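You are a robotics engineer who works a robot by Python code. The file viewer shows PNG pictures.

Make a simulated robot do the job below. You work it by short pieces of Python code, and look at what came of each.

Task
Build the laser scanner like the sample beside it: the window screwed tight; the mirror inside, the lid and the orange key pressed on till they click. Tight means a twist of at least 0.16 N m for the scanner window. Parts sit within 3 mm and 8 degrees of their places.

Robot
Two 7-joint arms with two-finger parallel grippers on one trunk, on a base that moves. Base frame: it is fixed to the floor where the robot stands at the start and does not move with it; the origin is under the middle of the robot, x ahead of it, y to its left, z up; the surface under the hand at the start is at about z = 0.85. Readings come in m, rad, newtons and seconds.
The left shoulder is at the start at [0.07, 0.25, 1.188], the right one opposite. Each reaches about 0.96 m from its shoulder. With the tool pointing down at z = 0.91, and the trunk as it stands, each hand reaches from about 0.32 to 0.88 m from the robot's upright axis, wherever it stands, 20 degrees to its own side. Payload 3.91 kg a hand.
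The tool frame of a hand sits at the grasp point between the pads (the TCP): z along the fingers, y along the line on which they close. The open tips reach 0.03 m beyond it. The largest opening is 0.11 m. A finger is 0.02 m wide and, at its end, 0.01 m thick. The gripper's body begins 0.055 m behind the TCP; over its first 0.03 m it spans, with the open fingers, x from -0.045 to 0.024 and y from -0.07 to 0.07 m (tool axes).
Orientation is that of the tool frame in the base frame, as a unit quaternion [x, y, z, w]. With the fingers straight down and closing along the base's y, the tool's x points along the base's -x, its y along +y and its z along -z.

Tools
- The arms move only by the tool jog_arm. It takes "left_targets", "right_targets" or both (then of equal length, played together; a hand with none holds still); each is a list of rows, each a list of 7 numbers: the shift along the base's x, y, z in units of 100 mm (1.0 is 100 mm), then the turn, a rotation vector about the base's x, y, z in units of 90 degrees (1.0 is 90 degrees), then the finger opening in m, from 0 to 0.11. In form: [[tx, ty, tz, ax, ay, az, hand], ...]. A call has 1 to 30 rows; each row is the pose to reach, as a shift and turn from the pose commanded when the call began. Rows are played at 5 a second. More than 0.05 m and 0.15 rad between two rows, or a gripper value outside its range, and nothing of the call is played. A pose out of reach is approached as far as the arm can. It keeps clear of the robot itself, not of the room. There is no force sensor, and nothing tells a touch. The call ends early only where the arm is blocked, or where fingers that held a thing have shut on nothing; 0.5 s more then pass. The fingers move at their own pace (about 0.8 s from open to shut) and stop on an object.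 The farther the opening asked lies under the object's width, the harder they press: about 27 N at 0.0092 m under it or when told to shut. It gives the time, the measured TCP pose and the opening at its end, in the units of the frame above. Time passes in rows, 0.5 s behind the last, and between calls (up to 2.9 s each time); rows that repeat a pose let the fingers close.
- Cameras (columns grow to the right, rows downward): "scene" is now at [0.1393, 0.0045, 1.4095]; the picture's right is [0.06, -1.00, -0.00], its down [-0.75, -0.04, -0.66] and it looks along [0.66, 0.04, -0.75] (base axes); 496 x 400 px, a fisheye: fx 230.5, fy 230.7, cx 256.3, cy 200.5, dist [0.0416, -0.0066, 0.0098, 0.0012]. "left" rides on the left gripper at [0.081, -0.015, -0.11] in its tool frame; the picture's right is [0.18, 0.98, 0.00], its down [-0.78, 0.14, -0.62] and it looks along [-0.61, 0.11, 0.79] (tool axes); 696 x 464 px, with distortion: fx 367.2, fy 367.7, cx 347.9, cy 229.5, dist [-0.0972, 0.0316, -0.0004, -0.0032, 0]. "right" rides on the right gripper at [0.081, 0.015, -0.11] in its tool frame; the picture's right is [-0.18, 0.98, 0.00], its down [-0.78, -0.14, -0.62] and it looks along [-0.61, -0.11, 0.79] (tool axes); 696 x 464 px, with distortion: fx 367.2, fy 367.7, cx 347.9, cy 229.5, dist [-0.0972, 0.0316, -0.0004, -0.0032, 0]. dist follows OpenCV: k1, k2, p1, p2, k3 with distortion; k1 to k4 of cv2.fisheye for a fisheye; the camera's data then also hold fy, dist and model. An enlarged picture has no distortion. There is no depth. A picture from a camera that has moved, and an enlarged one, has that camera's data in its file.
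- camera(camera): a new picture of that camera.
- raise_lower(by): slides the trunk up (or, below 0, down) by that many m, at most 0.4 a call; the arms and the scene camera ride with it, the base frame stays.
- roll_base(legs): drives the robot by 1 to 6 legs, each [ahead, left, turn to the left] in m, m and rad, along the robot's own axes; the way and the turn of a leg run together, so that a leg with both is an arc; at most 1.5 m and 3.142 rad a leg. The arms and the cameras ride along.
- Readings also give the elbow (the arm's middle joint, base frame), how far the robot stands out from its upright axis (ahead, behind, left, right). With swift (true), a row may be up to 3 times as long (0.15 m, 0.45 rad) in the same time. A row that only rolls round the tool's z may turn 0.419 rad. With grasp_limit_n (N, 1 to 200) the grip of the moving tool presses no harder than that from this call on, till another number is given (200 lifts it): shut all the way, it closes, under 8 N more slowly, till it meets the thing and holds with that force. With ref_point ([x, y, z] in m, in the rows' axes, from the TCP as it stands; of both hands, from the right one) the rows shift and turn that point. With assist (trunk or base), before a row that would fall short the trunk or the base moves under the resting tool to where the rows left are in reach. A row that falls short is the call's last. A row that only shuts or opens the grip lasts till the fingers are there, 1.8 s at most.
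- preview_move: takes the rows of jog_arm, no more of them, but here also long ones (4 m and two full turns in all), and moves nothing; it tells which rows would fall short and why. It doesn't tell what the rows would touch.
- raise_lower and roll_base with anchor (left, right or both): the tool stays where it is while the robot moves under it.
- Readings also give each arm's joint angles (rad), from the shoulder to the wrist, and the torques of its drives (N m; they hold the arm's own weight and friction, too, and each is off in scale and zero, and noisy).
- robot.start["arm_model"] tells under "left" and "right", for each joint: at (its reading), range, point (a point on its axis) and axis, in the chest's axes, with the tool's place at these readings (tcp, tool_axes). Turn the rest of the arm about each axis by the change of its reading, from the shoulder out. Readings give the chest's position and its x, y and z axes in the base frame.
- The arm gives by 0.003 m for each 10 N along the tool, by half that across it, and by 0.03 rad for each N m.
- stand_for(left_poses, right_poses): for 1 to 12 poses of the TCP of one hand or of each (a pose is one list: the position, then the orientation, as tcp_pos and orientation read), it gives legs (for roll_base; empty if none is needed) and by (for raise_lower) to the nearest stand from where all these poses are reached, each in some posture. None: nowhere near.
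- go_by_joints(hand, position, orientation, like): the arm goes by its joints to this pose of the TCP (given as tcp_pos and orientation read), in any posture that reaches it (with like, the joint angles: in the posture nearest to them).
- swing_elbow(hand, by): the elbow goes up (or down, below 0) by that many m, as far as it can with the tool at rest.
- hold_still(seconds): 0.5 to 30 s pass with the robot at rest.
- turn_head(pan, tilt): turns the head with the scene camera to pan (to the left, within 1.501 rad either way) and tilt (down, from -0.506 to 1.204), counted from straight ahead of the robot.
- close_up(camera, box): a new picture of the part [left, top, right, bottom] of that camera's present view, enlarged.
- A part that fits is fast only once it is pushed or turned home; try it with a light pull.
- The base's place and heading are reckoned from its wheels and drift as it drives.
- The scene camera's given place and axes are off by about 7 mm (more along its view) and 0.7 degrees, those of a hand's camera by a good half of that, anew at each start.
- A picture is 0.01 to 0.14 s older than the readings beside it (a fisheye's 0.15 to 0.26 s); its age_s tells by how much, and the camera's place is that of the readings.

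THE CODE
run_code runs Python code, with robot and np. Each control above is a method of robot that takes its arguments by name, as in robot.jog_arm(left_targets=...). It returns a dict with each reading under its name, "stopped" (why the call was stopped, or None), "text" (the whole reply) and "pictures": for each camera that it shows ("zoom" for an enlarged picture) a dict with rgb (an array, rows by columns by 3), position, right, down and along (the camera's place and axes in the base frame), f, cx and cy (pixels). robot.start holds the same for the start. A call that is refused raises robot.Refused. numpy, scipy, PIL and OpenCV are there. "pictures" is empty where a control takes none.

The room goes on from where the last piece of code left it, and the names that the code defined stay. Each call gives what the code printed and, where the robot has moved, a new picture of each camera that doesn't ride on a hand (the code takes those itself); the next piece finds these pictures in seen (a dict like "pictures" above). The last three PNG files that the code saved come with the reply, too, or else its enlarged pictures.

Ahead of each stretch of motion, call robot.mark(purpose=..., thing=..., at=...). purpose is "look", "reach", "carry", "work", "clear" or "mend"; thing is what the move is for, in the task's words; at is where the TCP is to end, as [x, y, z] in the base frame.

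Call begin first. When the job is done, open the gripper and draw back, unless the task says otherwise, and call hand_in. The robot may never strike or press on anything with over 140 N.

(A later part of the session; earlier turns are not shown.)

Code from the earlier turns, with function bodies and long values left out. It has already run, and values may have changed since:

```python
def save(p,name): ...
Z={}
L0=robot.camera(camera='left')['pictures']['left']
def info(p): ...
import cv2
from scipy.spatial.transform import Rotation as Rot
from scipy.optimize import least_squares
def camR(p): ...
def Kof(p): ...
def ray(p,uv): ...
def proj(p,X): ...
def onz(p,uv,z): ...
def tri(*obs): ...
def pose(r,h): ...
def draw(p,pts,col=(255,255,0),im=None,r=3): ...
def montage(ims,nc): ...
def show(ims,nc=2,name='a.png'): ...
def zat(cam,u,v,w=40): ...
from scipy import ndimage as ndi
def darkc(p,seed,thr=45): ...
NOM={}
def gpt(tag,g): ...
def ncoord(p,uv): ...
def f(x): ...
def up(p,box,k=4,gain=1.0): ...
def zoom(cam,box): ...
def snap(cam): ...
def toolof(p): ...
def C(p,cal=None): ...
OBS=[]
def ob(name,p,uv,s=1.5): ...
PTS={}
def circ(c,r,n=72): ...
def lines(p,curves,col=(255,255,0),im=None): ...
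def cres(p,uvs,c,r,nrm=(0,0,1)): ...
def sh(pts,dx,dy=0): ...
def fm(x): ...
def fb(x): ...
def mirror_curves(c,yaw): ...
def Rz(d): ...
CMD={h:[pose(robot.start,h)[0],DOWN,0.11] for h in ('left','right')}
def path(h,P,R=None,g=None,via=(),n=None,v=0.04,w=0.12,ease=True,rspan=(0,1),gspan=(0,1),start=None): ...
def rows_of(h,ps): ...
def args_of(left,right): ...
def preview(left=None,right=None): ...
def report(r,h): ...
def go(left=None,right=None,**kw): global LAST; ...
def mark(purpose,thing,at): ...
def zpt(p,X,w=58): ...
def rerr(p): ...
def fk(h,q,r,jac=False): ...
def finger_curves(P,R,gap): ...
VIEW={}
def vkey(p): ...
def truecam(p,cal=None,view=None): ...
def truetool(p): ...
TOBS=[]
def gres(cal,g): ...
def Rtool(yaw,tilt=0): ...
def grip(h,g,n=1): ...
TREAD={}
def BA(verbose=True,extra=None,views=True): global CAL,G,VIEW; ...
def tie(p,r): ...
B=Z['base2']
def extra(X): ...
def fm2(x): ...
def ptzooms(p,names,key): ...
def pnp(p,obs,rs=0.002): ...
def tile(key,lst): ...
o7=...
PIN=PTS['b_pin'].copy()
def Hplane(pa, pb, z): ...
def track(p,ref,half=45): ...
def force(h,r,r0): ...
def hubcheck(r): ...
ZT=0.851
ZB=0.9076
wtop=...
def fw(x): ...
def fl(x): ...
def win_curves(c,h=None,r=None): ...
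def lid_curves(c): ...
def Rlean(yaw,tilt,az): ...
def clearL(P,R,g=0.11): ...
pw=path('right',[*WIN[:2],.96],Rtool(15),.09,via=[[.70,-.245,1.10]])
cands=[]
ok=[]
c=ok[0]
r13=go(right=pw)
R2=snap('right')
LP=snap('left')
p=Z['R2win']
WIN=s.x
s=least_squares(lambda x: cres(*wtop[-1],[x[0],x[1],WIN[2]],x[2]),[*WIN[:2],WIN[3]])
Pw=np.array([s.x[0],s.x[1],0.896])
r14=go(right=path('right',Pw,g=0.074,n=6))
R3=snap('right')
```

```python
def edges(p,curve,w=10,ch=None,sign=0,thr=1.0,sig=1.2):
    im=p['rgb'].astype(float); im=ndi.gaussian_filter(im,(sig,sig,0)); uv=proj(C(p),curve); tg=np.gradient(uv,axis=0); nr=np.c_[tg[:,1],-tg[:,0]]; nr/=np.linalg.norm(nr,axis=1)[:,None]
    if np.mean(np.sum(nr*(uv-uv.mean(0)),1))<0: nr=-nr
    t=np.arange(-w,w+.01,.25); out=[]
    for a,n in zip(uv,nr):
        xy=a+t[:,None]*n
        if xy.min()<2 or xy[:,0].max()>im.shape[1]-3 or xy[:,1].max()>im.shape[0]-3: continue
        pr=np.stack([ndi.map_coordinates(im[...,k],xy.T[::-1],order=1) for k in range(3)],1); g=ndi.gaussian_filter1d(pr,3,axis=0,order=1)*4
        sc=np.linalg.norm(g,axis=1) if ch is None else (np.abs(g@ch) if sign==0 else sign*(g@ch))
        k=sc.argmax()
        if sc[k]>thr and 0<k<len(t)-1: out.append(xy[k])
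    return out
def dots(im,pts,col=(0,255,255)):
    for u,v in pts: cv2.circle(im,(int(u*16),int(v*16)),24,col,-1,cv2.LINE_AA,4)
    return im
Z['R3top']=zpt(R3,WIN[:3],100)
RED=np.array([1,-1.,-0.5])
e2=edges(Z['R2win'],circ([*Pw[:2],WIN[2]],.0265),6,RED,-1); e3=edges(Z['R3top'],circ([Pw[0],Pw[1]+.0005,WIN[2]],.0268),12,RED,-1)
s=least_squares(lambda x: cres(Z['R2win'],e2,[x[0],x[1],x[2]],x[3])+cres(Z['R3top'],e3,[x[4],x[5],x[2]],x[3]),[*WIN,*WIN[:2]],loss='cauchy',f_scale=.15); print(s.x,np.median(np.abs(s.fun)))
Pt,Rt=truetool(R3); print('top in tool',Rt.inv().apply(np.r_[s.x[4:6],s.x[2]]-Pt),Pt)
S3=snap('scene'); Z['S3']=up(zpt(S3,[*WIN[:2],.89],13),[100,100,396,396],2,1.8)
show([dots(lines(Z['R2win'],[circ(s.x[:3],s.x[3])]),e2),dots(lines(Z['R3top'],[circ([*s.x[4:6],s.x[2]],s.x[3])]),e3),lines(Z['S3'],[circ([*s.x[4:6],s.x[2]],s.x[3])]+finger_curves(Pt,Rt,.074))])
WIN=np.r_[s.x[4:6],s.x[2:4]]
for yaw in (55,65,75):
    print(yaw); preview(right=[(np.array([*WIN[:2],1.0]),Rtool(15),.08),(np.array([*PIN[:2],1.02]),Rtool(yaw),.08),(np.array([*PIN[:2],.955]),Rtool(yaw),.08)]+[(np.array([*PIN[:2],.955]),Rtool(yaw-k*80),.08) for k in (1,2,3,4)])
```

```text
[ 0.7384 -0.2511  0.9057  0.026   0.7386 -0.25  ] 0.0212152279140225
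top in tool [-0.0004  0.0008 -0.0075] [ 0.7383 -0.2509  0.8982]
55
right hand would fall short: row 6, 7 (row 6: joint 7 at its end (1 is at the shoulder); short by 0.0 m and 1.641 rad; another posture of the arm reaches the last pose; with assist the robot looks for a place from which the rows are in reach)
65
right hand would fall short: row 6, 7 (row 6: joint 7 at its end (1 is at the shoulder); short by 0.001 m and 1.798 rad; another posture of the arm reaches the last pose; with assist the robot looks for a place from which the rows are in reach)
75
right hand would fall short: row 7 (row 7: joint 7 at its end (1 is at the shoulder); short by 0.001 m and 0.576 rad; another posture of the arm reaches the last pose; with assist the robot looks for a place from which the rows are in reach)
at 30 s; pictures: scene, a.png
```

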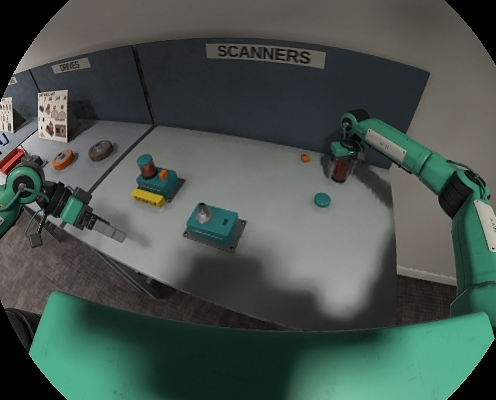

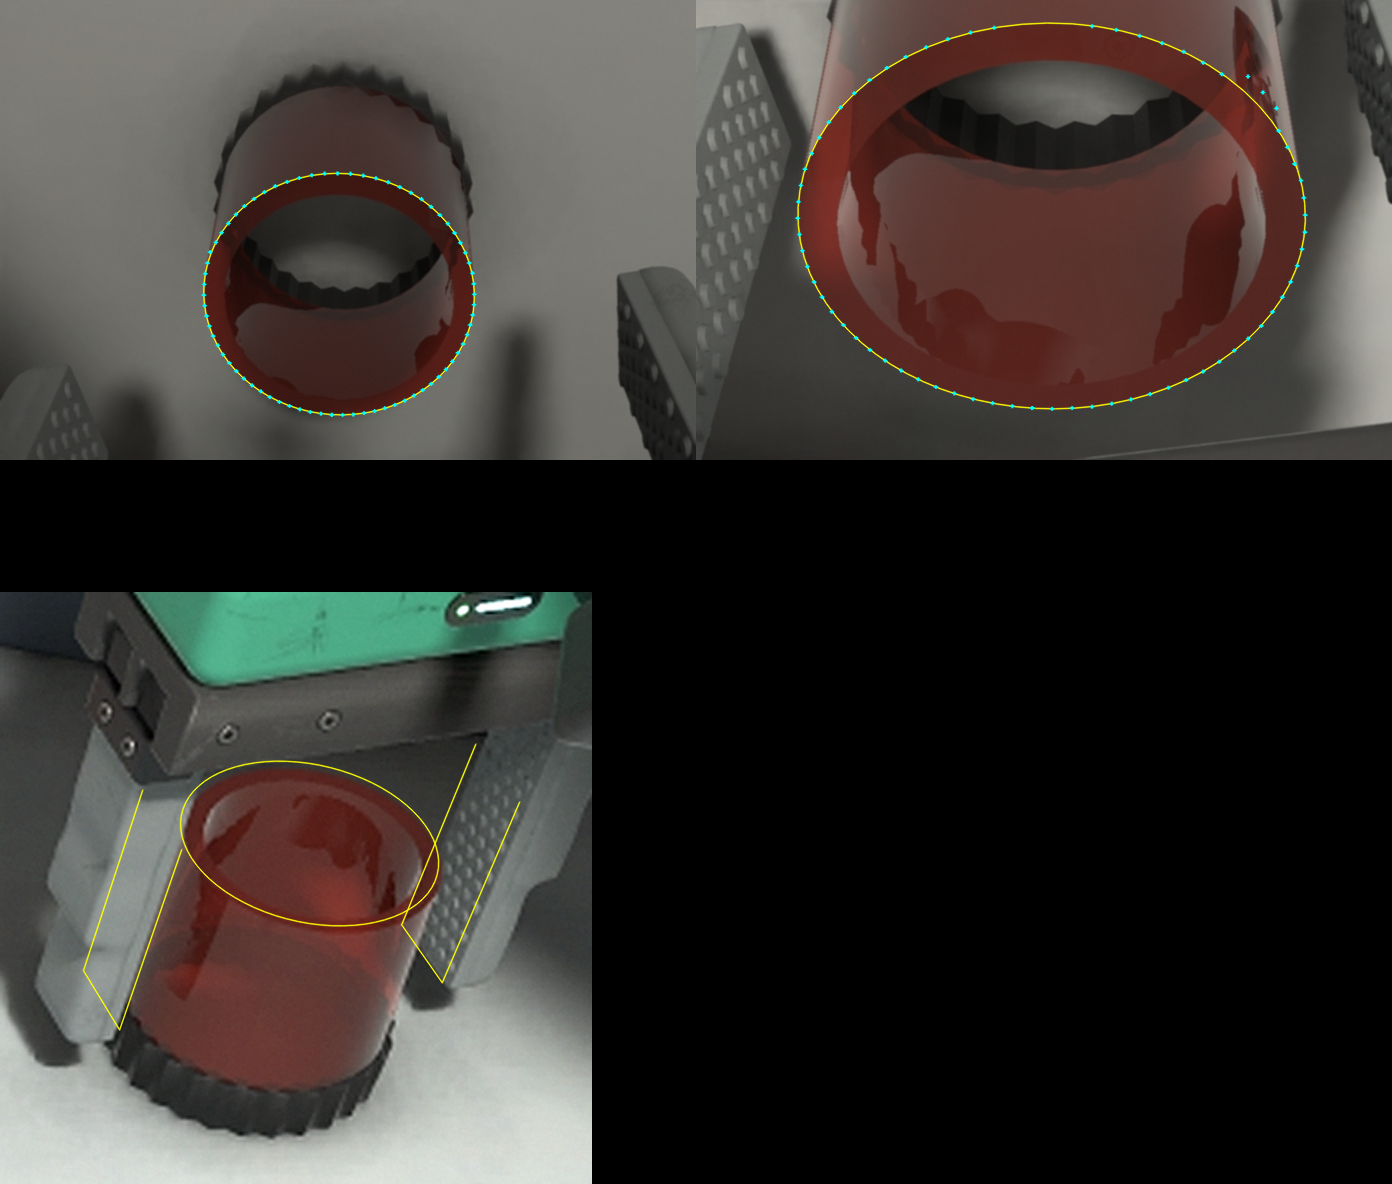

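```python
def rows_of(h,ps):
    P0,R0_,_=CMD[h]; out=[]; prev=np.zeros(3)
    for p,R,g in ps:
        rv=(R*R0_.inv()).as_rotvec(); a=np.linalg.norm(rv)
        if a>1e-6:
            alt=rv*(a-2*np.pi)/a
            if np.linalg.norm(alt-prev)<np.linalg.norm(rv-prev): rv=alt
        prev=rv; out.append([float(x) for x in np.r_[(p-P0)*10,rv/(np.pi/2),np.clip(g,0,.11)]])
    return out
r15=go(right=grip('right',0.0),grasp_limit_n=200)
R4=snap('right'); tie(R4,r15); Z['R4top']=zpt(R4,WIN[:3],100)
for yaw in (70,80,90):
    print(yaw); preview(right=[(np.array([*WIN[:2],1.0]),Rtool(15),0),(np.array([*PIN[:2],1.02]),Rtool(yaw),0),(np.array([*PIN[:2],.955]),Rtool(yaw),0)]+[(np.array([*PIN[:2],.955]),Rtool(yaw-k*80),0) for k in (1,2,3,4)])
def topfit(z,c,r=0.026,w=14):
    e=edges(z,circ(c,r),w,RED,-1); s=least_squares(lambda x:cres(z,e,x,r),c,loss='cauchy',f_scale=.15); return s.x,np.median(np.abs(s.fun))
c,e=topfit(Z['R4top'],WIN[:3]); Pt,Rt=truetool(R4); WT=Rt.inv().apply(c-Pt); print(WT,e)
show([R4,lines(Z['R4top'],[circ(c,.026)])])
```

```text
right t 31.2 pos [ 0.7375 -0.2512  0.8993] err mm [-2.1 -0.3  3.3] rot err deg [ 0.01 -0.11  0.17] gap 0.0543
  q [1.386, 0.548, -1.492, 1.136, -1.709, 1.484, -2.817] tau [29.92, 2.43, 8.39, 2.97, -0.11, -0.13, 0.08]
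70
every row is in reach
80
every row is in reach
90
right hand would fall short: row 2, 3, 4 (row 2: joint 7 at its end (1 is at the shoulder); short by 0.102 m and 0.279 rad; another posture of the arm reaches the last pose; with assist the robot looks for a place from which the rows are in reach)
[-0.0005  0.     -0.0077] 0.04786584671441496
at 31 s; pictures: scene, a.png
```

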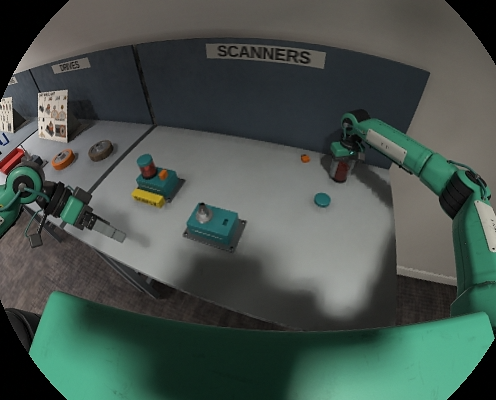

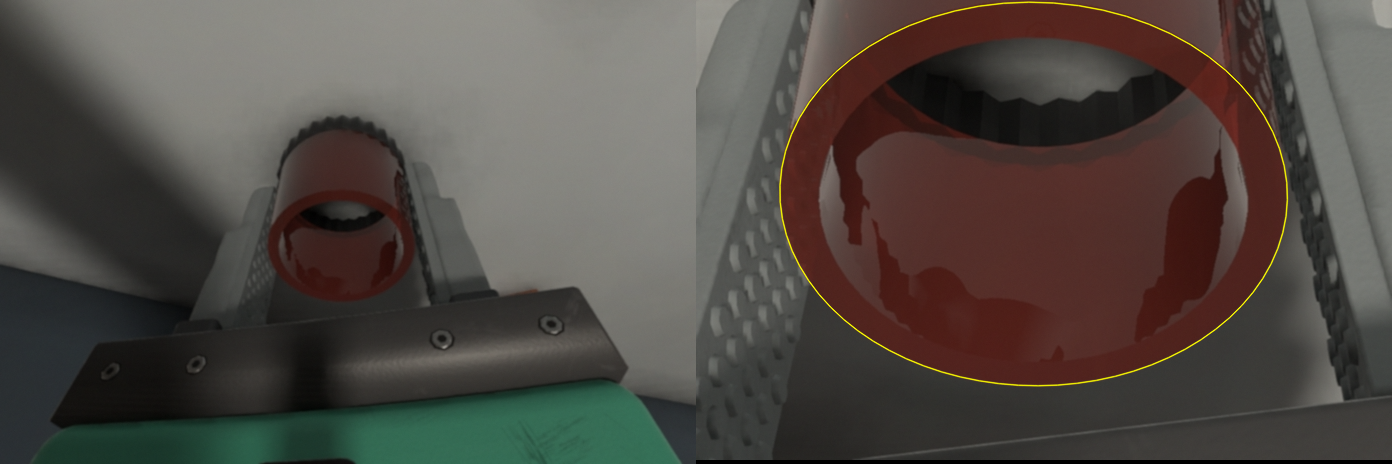

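```python
P0=CMD['right'][0]; YW=75
Pq=np.array([*PIN[:2],1.014])
ps=path('right',Pq,Rtool(YW),via=[P0+[0,0,.19],[Pq[0]+.03,Pq[1]-.06,1.08],Pq+[0,0,.05]],n=18,rspan=(.15,1))
preview(right=ps)
mark('carry','scanner window',[*PIN[:2],.96])
r16=go(right=ps)
R5=snap('right'); tie(R5,r16); print(toolof(R5)[0],rerr(R5)); LP1=snap('left'); tie(LP1,r16)
Pt,Rt=truetool(R5); Z['R5top']=zpt(R5,Pt+Rt.apply(WT),100); c,e=topfit(Z['R5top'],Pt+Rt.apply(WT)); print(Rt.inv().apply(c-Pt),e)
Z['LP1']=zpt(LP1,[.49,.17,.95],100)
show([R5,lines(Z['LP1'],win_curves(c-[0,0,.0547])+mirror_curves([PIN[0],PIN[1],.9163],np.radians(165.8)))])
```

```text
every row is in reach
right t 35.3 pos [0.4929 0.179  1.0152] err mm [-1.2  0.   1.2] rot err deg [-0.14  0.18 -0.11] gap 0.0543
  q [1.541, -0.096, -1.487, 1.466, -1.609, 1.655, -2.889] tau [24.95, 0.69, 9.3, 2.42, -0.17, -0.13, 0.13]
[0.4934 0.1814 1.0137] [-0.17  0.34 -0.22]
[-0.0004 -0.     -0.0077] 0.021523489453407346
at 35 s; pictures: scene, a.png
```

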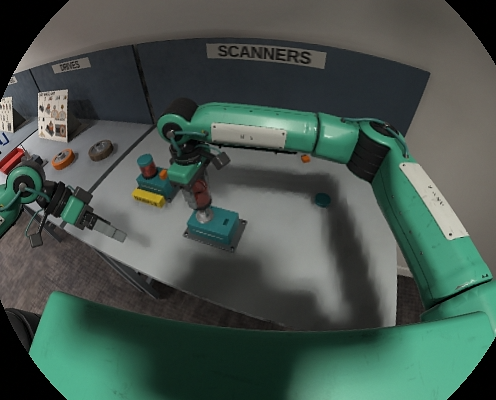

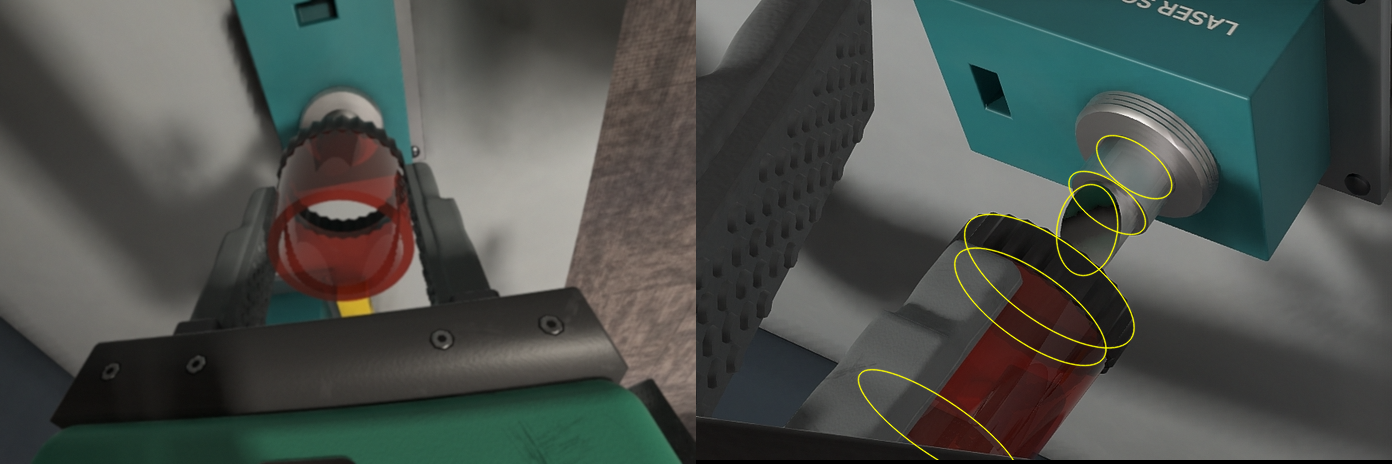

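```python
Z['R5slot']=zoom('right',[262,0,378,77]); Z['R5boss']=zat('right',343,112,65)
mark('carry','scanner window',[*PIN[:2],.9665])
r17=go(right=path('right',[PIN[0]+.001,PIN[1]-.0005,.9665],n=5))
R6=snap('right'); tie(R6,r17); print(toolof(R6)[0],rerr(R6)); LP2=snap('left'); tie(LP2,r17); S4=snap('scene')
bc_=(PTS['b_fr']+PTS['b_nl'])/2; ex=Rz(-14.25).apply([1,0,0]); ey=Rz(-14.25).apply([0,1,0]); dd=PTS['b_fr']-bc_
PTS['b_nr']=bc_-(dd@ex)*ex+(dd@ey)*ey; PTS['b_fl']=bc_+(dd@ex)*ex-(dd@ey)*ey; PTS['b_sl_nr']=PTS['b_sl_fr']+PTS['b_sl_nl']-PTS['b_sl_fl']
Pt,Rt=truetool(R6); c=Pt+Rt.apply(WT)
Z['R6slot']=zpt(R6,[.4783,.117,ZB],58); Z['LP2']=zpt(LP2,[.49,.16,.925],85); Z['S4']=up(zpt(S4,[.487,.16,.925],24),[0,0,496,496],2,1.3)
names=['b_fr','b_nl','b_nr','b_fl','b_sl_fl','b_sl_fr','b_sl_nl','b_sl_nr']
show([draw(C(R6),[PTS[n] for n in names]),draw(C(Z['R6slot']),[PTS[n] for n in names]),Z['LP2'],Z['R5slot']])
show([lines(Z['S4'],win_curves(c-[0,0,.0547]))],1,'b.png')
```

```text
right t 36.7 pos [0.4915 0.1782 0.9673] err mm [-3.6 -0.3  0.8] rot err deg [ 0.02  0.16 -0.11] gap 0.0543
  q [1.482, -0.093, -1.545, 1.466, -1.663, 1.595, -2.89] tau [24.77, -0.08, 9.02, 3.19, -0.15, -0.17, 0.01]
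[0.4913 0.1822 0.9666] [-0.14  0.22 -0.23]
at 37 s; pictures: scene, a.png, b.png
```

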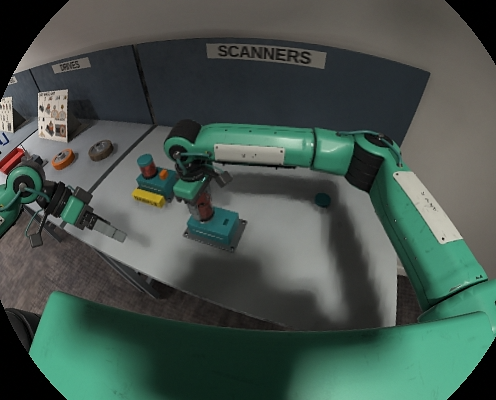

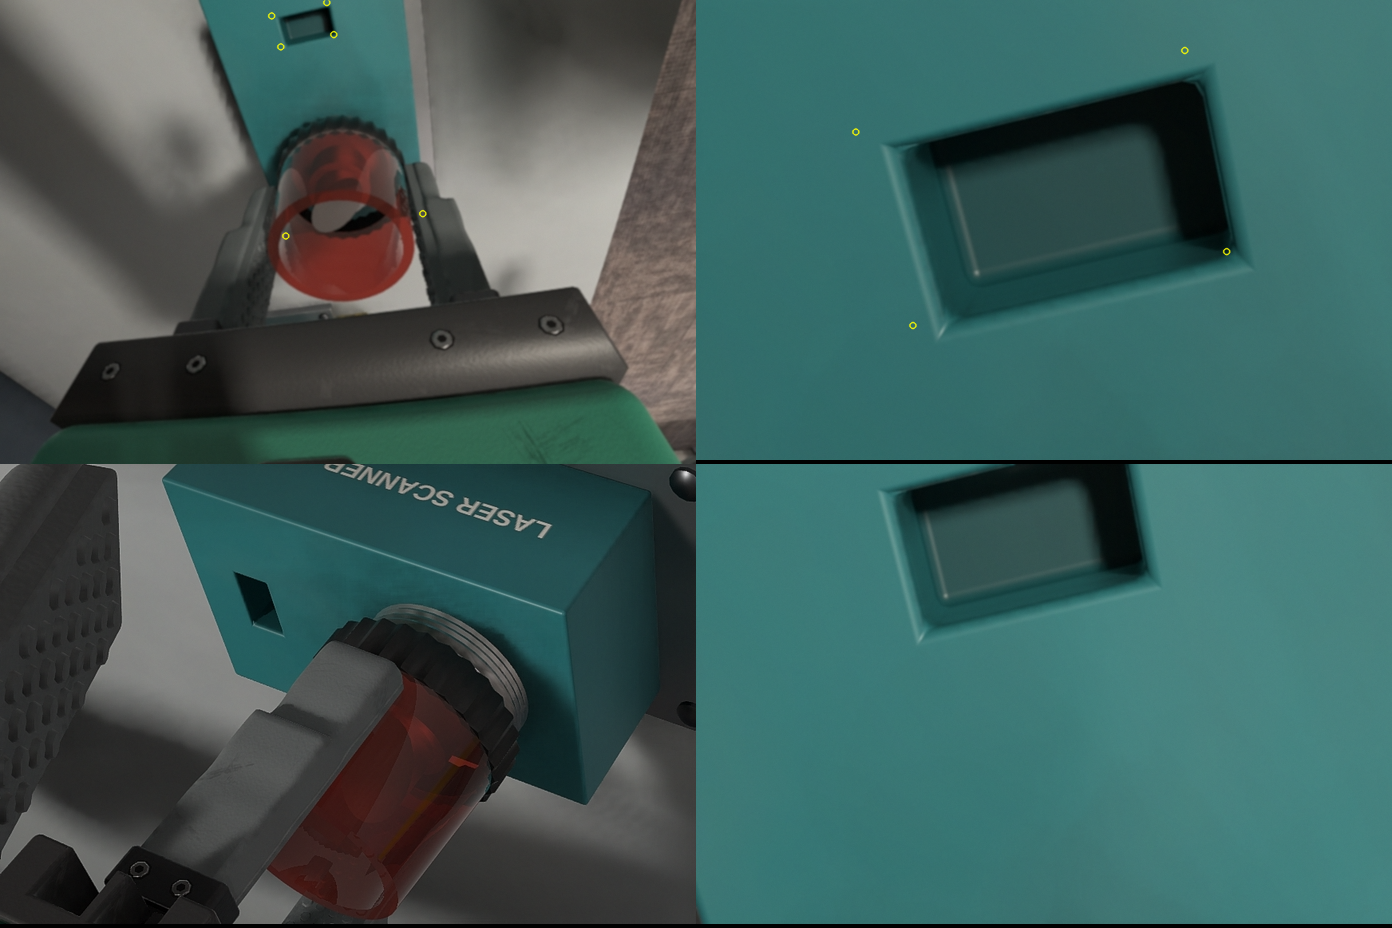

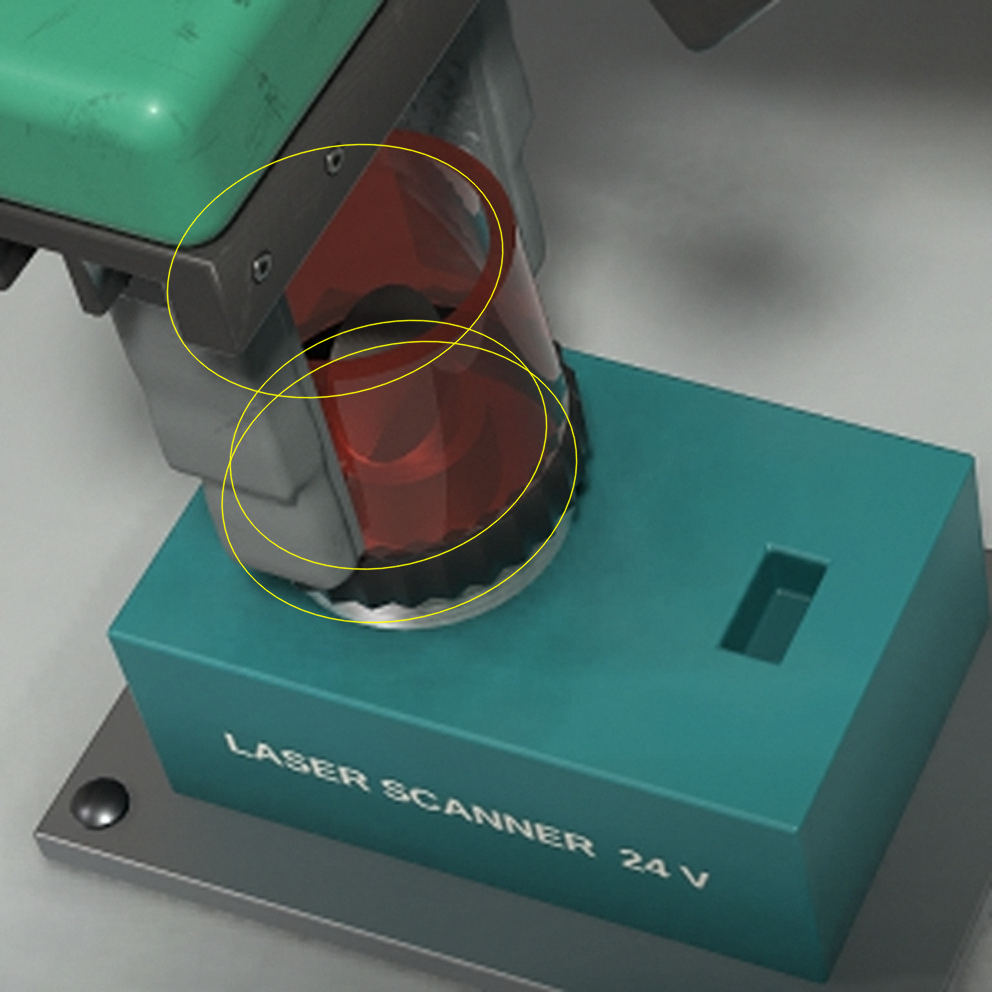

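```python
S=Z['S4']; L=Z['LP2']; Rr=Z['R6slot']
Z['LP2b']=zpt(LP2,[.489,.157,.89],88)
for n,lst in {'b_nr':[(S,(797,828)),(L,(162,481-464)),(B,(929,713))],'b_nl':[(S,(108,633)),(L,(564,612-464))],'b_fl':[(L,(586,805-464)),(B,(419,118))],'b_fr':[(S,(974,456)),(L,(236,674-464))],
 'b_pl_nl':[(S,(33,833))],'b_bolt_nl':[(S,(100,803))],
 'b_sl_fl':[(S,(768,543)),(L,(285,637-464)),(Rr,(938-696,342))],'b_sl_fr':[(S,(831,559)),(L,(251,625-464)),(Rr,(881-696,143))],
 'b_sl_nl':[(S,(715,651)),(Rr,(1254-696,268))],'b_sl_nr':[(S,(781,666)),(L,(232,570-464)),(Rr,(1214-696,64))]}.items():
    for p,uv in lst: ob(n,p,uv,2 if p is not Rr else 3)
TOBS+=[(S,(262,267),R6,('s',3)),(S,(334,160),R6,('s',2))]
S_=Z['S3']; TOBS+=[(S_,(228,733-592),R3,('s',3)),(S_,(329,720-592),R3,('s',2))]
BA(('b',),extra=extra); PIN=PTS['b_pin'].copy(); ZB=PTS['b_sl_fl'][2]
Pt,Rt=truetool(R6); c=Pt+Rt.apply(WT); WB=WT+[0,0,.0547]; b=Pt+Rt.apply(WB); print('top',(c-PIN)*1000,'bottom',(b-PIN)*1000,b)
def win_curves(c): c=np.array(c); return [circ(c+[0,0,.0547],.026),circ(c+[0,0,.0547],.022),circ(c+[0,0,.0105],.0285),circ(c,.0302)]
show([lines(S,win_curves(b))[60:700,100:700],lines(L,win_curves(b)),lines(Z['LP1'],[circ([*PIN[:2],ZB+.0087],.0236),circ([*PIN[:2],ZB],.025)])])
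```

```text
cost 41.6 n 88
left [ 8.4  2.8 -3.1  1.  -1.5 -9.8] [0.4 0.1 0.7 0.6 2.1 0.8]
right [ 2.   4.   6.5 -0.8  3.1  5.1] [0.4 0.1 0.7 0.6 2.2 0.9]
scene [ -0.3   3.7 -12.5 -11.3 -14.   -2.7] [1.6 1.7 1.7 2.5 2.1 1.5]
G [ 23.4565 -63.9957  25.1445  45.8122   9.6586  30.081    0.7271]
tobs [0.2 1.2 0.5 0.2 0.5 0.8 0.1 0.3]
b_bolt_fr [0.5149 0.0754 0.8583] [0.8 0.6 1.2] [0.1, 0.1, 0.0]
b_bolt_nl [0.4617 0.2398 0.8584] [0.7 0.7 1.2] [0.3, 0.4, 0.5, 0.0]
b_fl [0.5423 0.208  0.9068] [0.9 0.6 1.1] [0.2, 0.2]
b_fr [0.5113 0.0875 0.9066] [0.6 0.5 0.9] [0.4, 0.5, 0.8, 0.1, 0.6, 0.2, 0.3]
b_nl [0.4654 0.2276 0.9066] [0.5 0.5 0.9] [0.6, 0.6, 0.6, 0.3, 0.5, 0.4]
b_nr [0.4352 0.1069 0.9066] [0.7 0.5 1.1] [0.1, 0.5, 0.4]
b_pin [0.4939 0.1795 0.9299] [1.9 1.1 2.9] [0.2, 0.5, 0.2]
b_pl_fr [0.5207 0.0647 0.8575] [0.8 0.6 1.2] [0.2, 0.4, 0.3]
b_pl_nl [0.4555 0.2501 0.8575] [0.6 0.7 1.2] [0.3, 0.3, 0.3, 0.0, 0.3]
b_sl_fl [0.4907 0.1205 0.9068] [0.6 0.4 0.9] [0.5, 0.2, 0.4, 0.2, 0.6, 0.4, 1.0]
b_sl_fr [0.4878 0.1087 0.907 ] [0.6 0.4 0.9] [0.2, 0.5, 0.4, 0.1, 0.8, 0.4, 0.9]
b_sl_nl [0.4685 0.126  0.9068] [0.5 0.4 0.9] [0.7, 0.6, 0.6, 0.6, 1.2, 1.0]
b_sl_nr [0.4655 0.1143 0.907 ] [0.6 0.5 1. ] [0.4, 0.5, 0.4]
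left [0.2531 0.4233 1.1249] [-0.3 -0.6  0.6 -0.7  0.1 -1.1]
left [0.4108 0.1205 1.0644] [ 0.8  1.6 -0.5 -0.9  0.2 -0.8]
left [0.4108 0.1234 1.0957] [ 0.9  1.8 -0.7 -1.2 -2.2 -1.2]
left [0.5829 0.2171 1.3151] [-0.2  0.5 -0.   1.   0.5  0.1]
left [0.704  0.0029 1.0645] [ 0.4 -1.1 -0.9 -0.7  0.5 -0.1]
left [0.7319 0.0761 1.03  ] [-0.5 -0.3 -1.  -0.3  1.  -0.3]
right [ 0.369  -0.2042  1.2426] [-0.4 -0.1 -0.  -0.8 -0.2  1.1]
right [0.4562 0.1069 1.0788] [ 1.  -3.1  1.4  1.   0.1  1. ]
right [ 0.6563 -0.2585  1.0095] [-0.5 -0.5  0.8 -1.7 -1.5 -1.2]
scene [0.1376 0.008  1.4088] [-0.2  0.3 -0.7  0.1 -0.2  0.1]
scene [0.1379 0.0059 1.4087] [ 0.5 -0.2  0.6 -0.2 -0.4  0. ]
scene [0.1388 0.0045 1.4096] [0.1 0.1 0.3 0.4 0.4 0.2]
scene [0.1393 0.0045 1.4095] [-0.4  0.3  0.1 -0.1  0.   0.1]
scene [0.1398 0.0029 1.4103] [-0.2 -0.6 -0.3 -0.2  0.2 -0.3]
top [-1.5157  0.0687 45.8306] bottom [-1.7322 -0.0101 -8.8689] [0.4922 0.1795 0.921 ]
at 37 s; pictures: a.png
```

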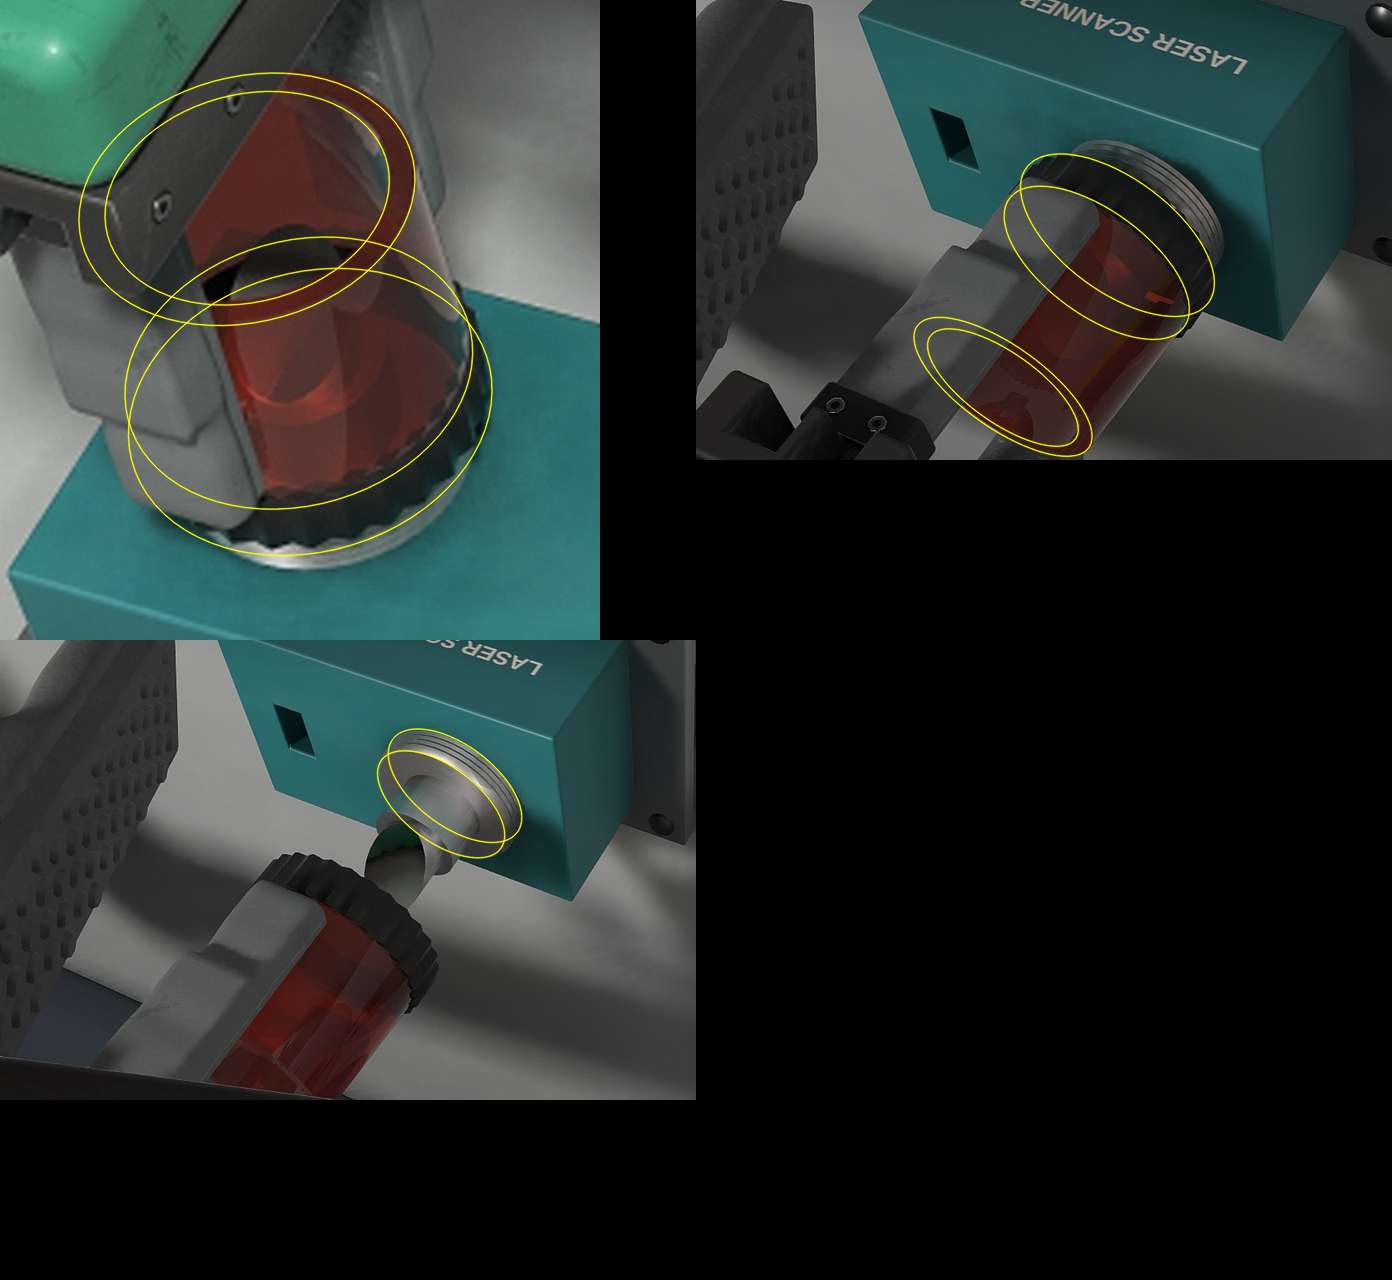

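```python
P17=CMD['right'][0].copy(); Pa=P17+[0.0018,0,0]; Rw=Rtool(YW)
mark('carry','scanner window',Pa+[0,0,-.012])
r18=go(right=[(Pa+[0,0,dz],Rw,0) for dz in (-.001,-.003,-.006,-.009,-.012)])
refL=[(n,p,uv) for n,p,uv,_,_ in OBS if p is Z['LP2'] and n in('b_nr','b_nl','b_fl','b_fr')]
refL=[(n,Z['LP2b'],proj(C(Z['LP2b']),onz(C(p),uv,ZB))[0]) for n,p,uv in refL]
refR=[(n,p,uv) for n,p,uv,_,_ in OBS if p is Z['R6slot']]
def leftview():
    p=snap('left')
    if vkey(p) not in VIEW: pnp(p,track(p,refL,40))
    return p
R7=snap('right'); tie(R7,r18); Pt,Rt=pnp(R7,track(R7,refR)); b=Pt+Rt.apply(WB); print('foot',(b-[*PIN[:2],ZB])*1000,'F',force('right',r18,r17))
LP3=leftview(); Z['LP3']=zpt(LP3,[*PIN[:2],.935],65)
Z['R7top']=zpt(R7,Pt+Rt.apply(WT),100); c,e=topfit(Z['R7top'],Pt+Rt.apply(WT)); print(Rt.inv().apply(c-Pt),e)
show([R7,lines(Z['LP3'],win_curves(b)),Z['LP3']])
```

```text
right t 37.8 pos [0.4936 0.1783 0.9618] err mm [-3.3 -0.2  7.3] rot err deg [-0.14  0.18 -0.11] gap 0.0543
  q [1.475, -0.094, -1.552, 1.456, -1.669, 1.587, -2.901] tau [16.98, -0.12, 3.01, 1.81, -0.17, -0.21, 0.09]
pnp [-0.3 -1.2 -1.2  0.1 -1.   0.1] [0.6 1.2 0.7 0.3]
foot [ 0.035  -0.1717  6.1911] F [  1.3   2.7 -18.2]
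pnp [-1.1 -0.3 -0.1  0.6 -0.1 -0.7] [0.6 0.2 0.4 0.3]
[-0.0004 -0.0001 -0.0076] 0.018582714682691126
at 38 s; pictures: scene, a.png
```

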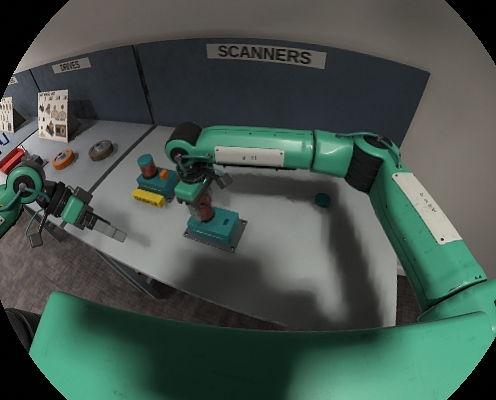

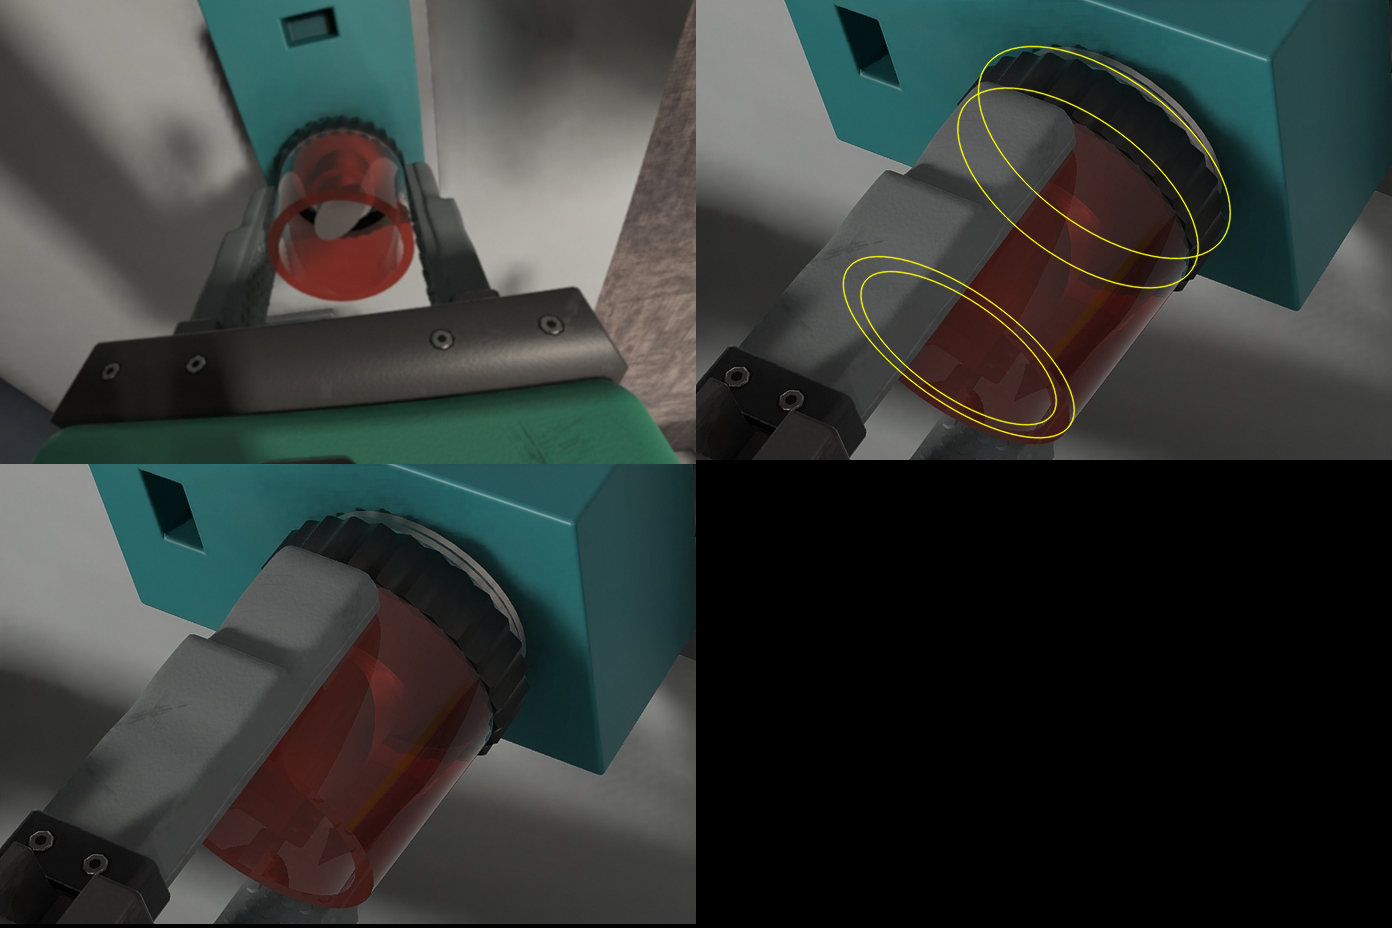

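```python
Pb=CMD['right'][0]+[0,0,0.003]
mark('work','scanner window',Pb)
yaws=[YW-6]+list(YW-6-np.cumsum([14,18,20,20,20,20,18,14]))
r19=go(right=[(Pb,Rtool(y),0) for y in yaws],grasp_limit_n=16)
print(yaws[-1],'F',force('right',r19,r17))
R8=snap('right'); tie(R8,r19); Pt,Rt=pnp(R8,track(R8,refR+o7[:2])); b=Pt+Rt.apply(WB); print('foot',(b-[*PIN[:2],ZB])*1000)
LP4=leftview(); Z['LP4']=zpt(LP4,[*PIN[:2],.935],65)
Z['R8top']=zpt(R8,Pt+Rt.apply(WT),100); c,e=topfit(Z['R8top'],Pt+Rt.apply(WT)); print(Rt.inv().apply(c-Pt),e)
show([R8,lines(Z['LP4'],win_curves(b)),Z['LP3'],Z['LP4']])
```

```text
right t 40.1 pos [0.4933 0.1798 0.961 ] err mm [-3.6  1.3  3.5] rot err deg [ 0.16  0.02 -0.05] gap 0.0543
  q [1.388, -0.098, -1.464, 1.461, -1.77, 1.669, -0.298] tau [22.55, 0.38, 7.15, 1.83, -0.6, -0.42, 0.18]
-75 F [ 2.6  2.3 -6.5]
weak b_sl_fl 0.82
weak b_sl_fr 0.7
weak b_sl_nl 0.61
weak b_sl_nr 0.7
weak b_nl 0.84
pnp [ 24.7 -10.3  10.5  -2.7  -0.3   0.4] [1.7]
foot [ 25.1254 -11.7327  17.3531]
weak b_fr 0.83
pnp [  6.  -12.9  -1.4   8.2 -38.8 -32.5] [20.  35.5 61.9]
[-0.0004 -0.0001 -0.0076] 0.01542201935868237
at 40 s; pictures: scene, a.png
```

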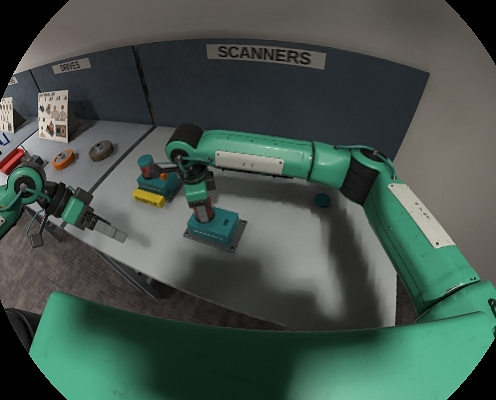

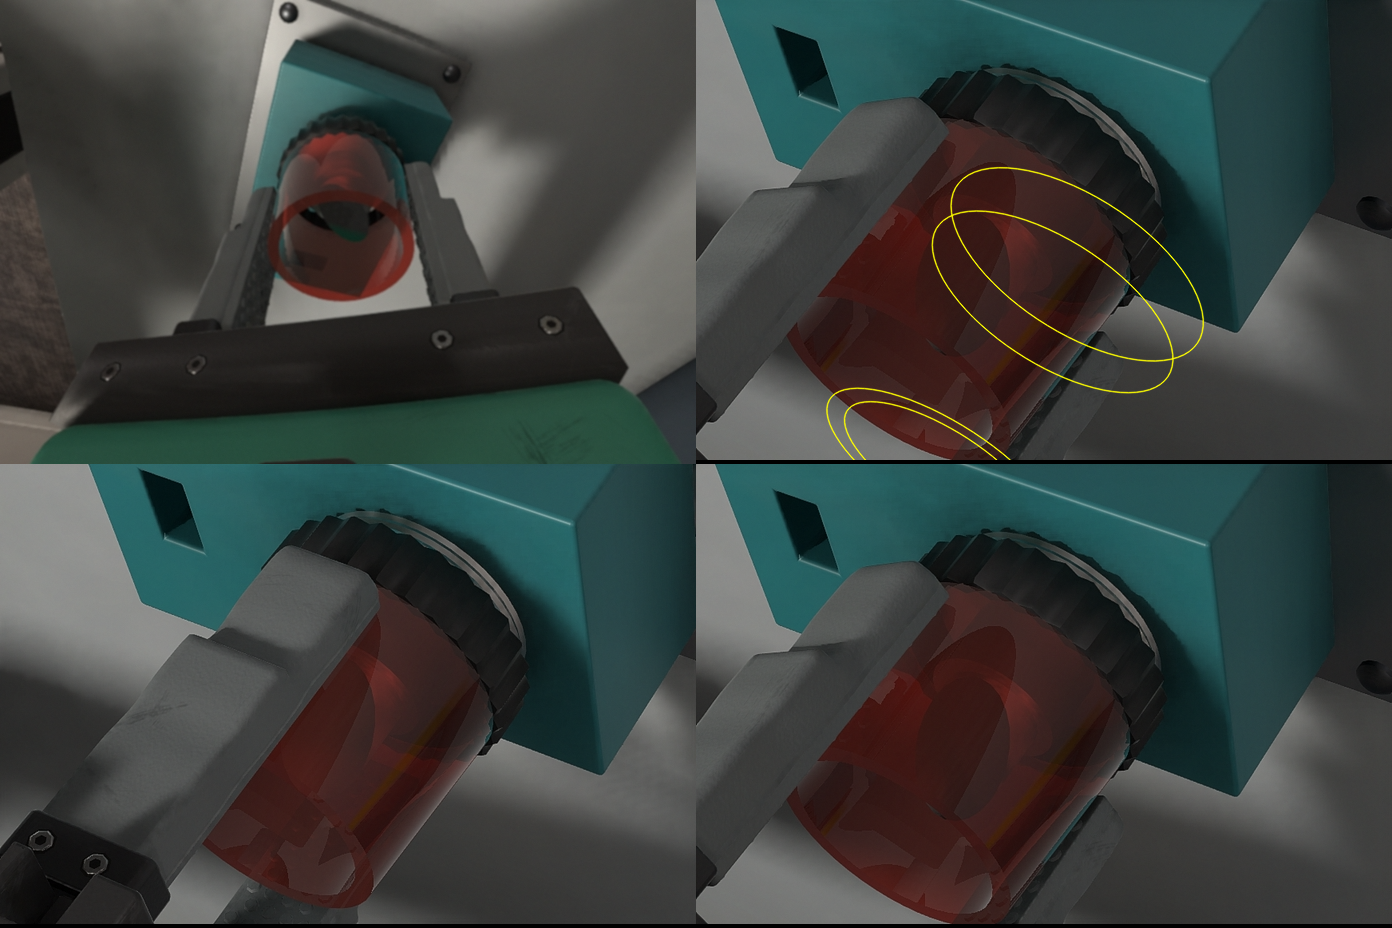

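```python
def track(p,ref,half=45,rng=45):
    out=[]
    for n,zr,uv in ref:
        u0,v0=proj(C(p),PTS[n])[0]
        if not(5<u0<690 and 5<v0<460): continue
        z=zpt(p,PTS[n],58); H=Hplane(zr,z,PTS[n][2]); w=cv2.warpPerspective(np.ascontiguousarray(zr['rgb']),H,(z['rgb'].shape[1],z['rgb'].shape[0]),borderMode=cv2.BORDER_REPLICATE)
        c=H@[uv[0],uv[1],1]; c=c[:2]/c[2]; u,v=int(round(c[0])),int(round(c[1]))
        if min(u,v)<half or u+half>=w.shape[1] or v+half>=w.shape[0]: continue
        m=cv2.matchTemplate(np.ascontiguousarray(z['rgb']),w[v-half:v+half+1,u-half:u+half+1],cv2.TM_CCOEFF_NORMED)
        mk=np.zeros(m.shape,np.uint8); cv2.circle(mk,(u-half,v-half),rng,1,-1); _,mx,_,loc=cv2.minMaxLoc(m,mk)
        if mx>0.8: out.append((n,z,(loc[0]+half+c[0]-u,loc[1]+half+c[1]-v)))
    return out
LREF=LP2
def leftview():
    # the left hand rests: reuse its fitted pose, then trim it on the housing's corners
    p=snap('left'); k=vkey(p); P0,R0_=truetool(LREF); P,Rt=toolof(p)
    if k==vkey(LREF): return p
    d0=np.r_[P0-P,(R0_*Rot.from_matrix(Rt).inv()).as_rotvec()]; VIEW[k]=d0; TREAD[k]=2*d0
    o=track(p,refL,35,14)
    if o: pnp(p,o)
    return p
LP4=leftview(); Z['LP4']=zpt(LP4,[*PIN[:2],.94],65)
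def rimfit(z,c,a0=100,a1=250):
    # far half of the top rim, seen against the background
    cv=circ(c,.026,120); uv=proj(C(z),cv); o=C(z)['position']; far=((cv-c)[:,:2]@(np.array(c)-o)[:2])>-0.001
    e=[x for x in edges(z,cv,9,RED,-1,0.4) if far[np.argmin(np.linalg.norm(uv-x,axis=1))]]
    d=(np.array(c)-o)[:2]; d/=np.linalg.norm(d); lat=np.array([-d[1],d[0],0])
    s=least_squares(lambda x:cres(z,e,np.r_[PIN[:2],x[0]]+lat*x[1],.026),[c[2],0],loss='cauchy',f_scale=.2)
    cc=np.r_[PIN[:2],s.x[0]]+lat*s.x[1]; print('foot height mm',round((s.x[0]-.0547-ZB)*1000,2),'side',round(s.x[1]*1000,2),len(e),np.median(np.abs(s.fun)).round(2))
    return dots(lines(z,win_curves(cc-[0,0,.0547])),e)
a=rimfit(Z['LP3'],np.r_[PIN[:2],ZB+.0547+.0075]); b_=rimfit(Z['LP4'],np.r_[PIN[:2],ZB+.0547+.0065])
# the sample
Ls=Z['Lsam']; sb=[onz(C(Ls),uv,ZB) for uv in [(272,57),(523,209),(155,259)]]
sc=(sb[1]+sb[2])/2+(PIN-(PTS['b_fr']+PTS['b_nl'])/2); sc[2]=ZB; print(sc,PTS['s1'],sb[0])
slt=[(Z['Lsam2'],[(555,260),(535,340),(470,415),(355,453),(280,430),(545,210)]),(Z['sam4'],sh([(800,950),(850,870),(960,808),(1090,789),(1190,812)],750,750))]
slb=[(Z['Lsam2'],[(222,305),(250,225),(330,155),(415,136)]),(Z['sam4'],sh([(880,1112),(990,1134),(1100,1113),(1200,1063),(1260,1005)],750,750))]
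s=least_squares(lambda x:sum([cres(p,u,x[:3],x[3]-.0004) for p,u in slt],[])+sum([cres(p,u,[x[0],x[1],x[4]],x[3]) for p,u in slb],[]),[*sc[:2],.976,.027,.963]); print('sample lid',s.x,s.x[[2,4]]-ZB,np.std(s.fun)); SL=s.x
show([a,b_,lines(Z['sam4'],win_curves([*SL[:2],ZB+.001])+[circ(SL[:3],SL[3])]),lines(Z['Lsam2'],win_curves([*SL[:2],ZB+.001])+[circ(SL[:3],SL[3])])])
```

```text
pnp [-0.7 -0.1 -0.5 -1.1 -0.9 -0.3] [1.8 0.8 0.4 3.3]
foot height mm 7.93 side -0.06 43 0.03
foot height mm 7.33 side 0.38 54 0.04
[0.658  0.4167 0.9068] [0.5988 0.3447 0.9067] [0.5986 0.3448 0.9068]
sample lid [0.6577 0.4166 0.9766 0.027  0.9645] [0.0697 0.0577] 0.6222023856394968
at 40 s; pictures: a.png
```

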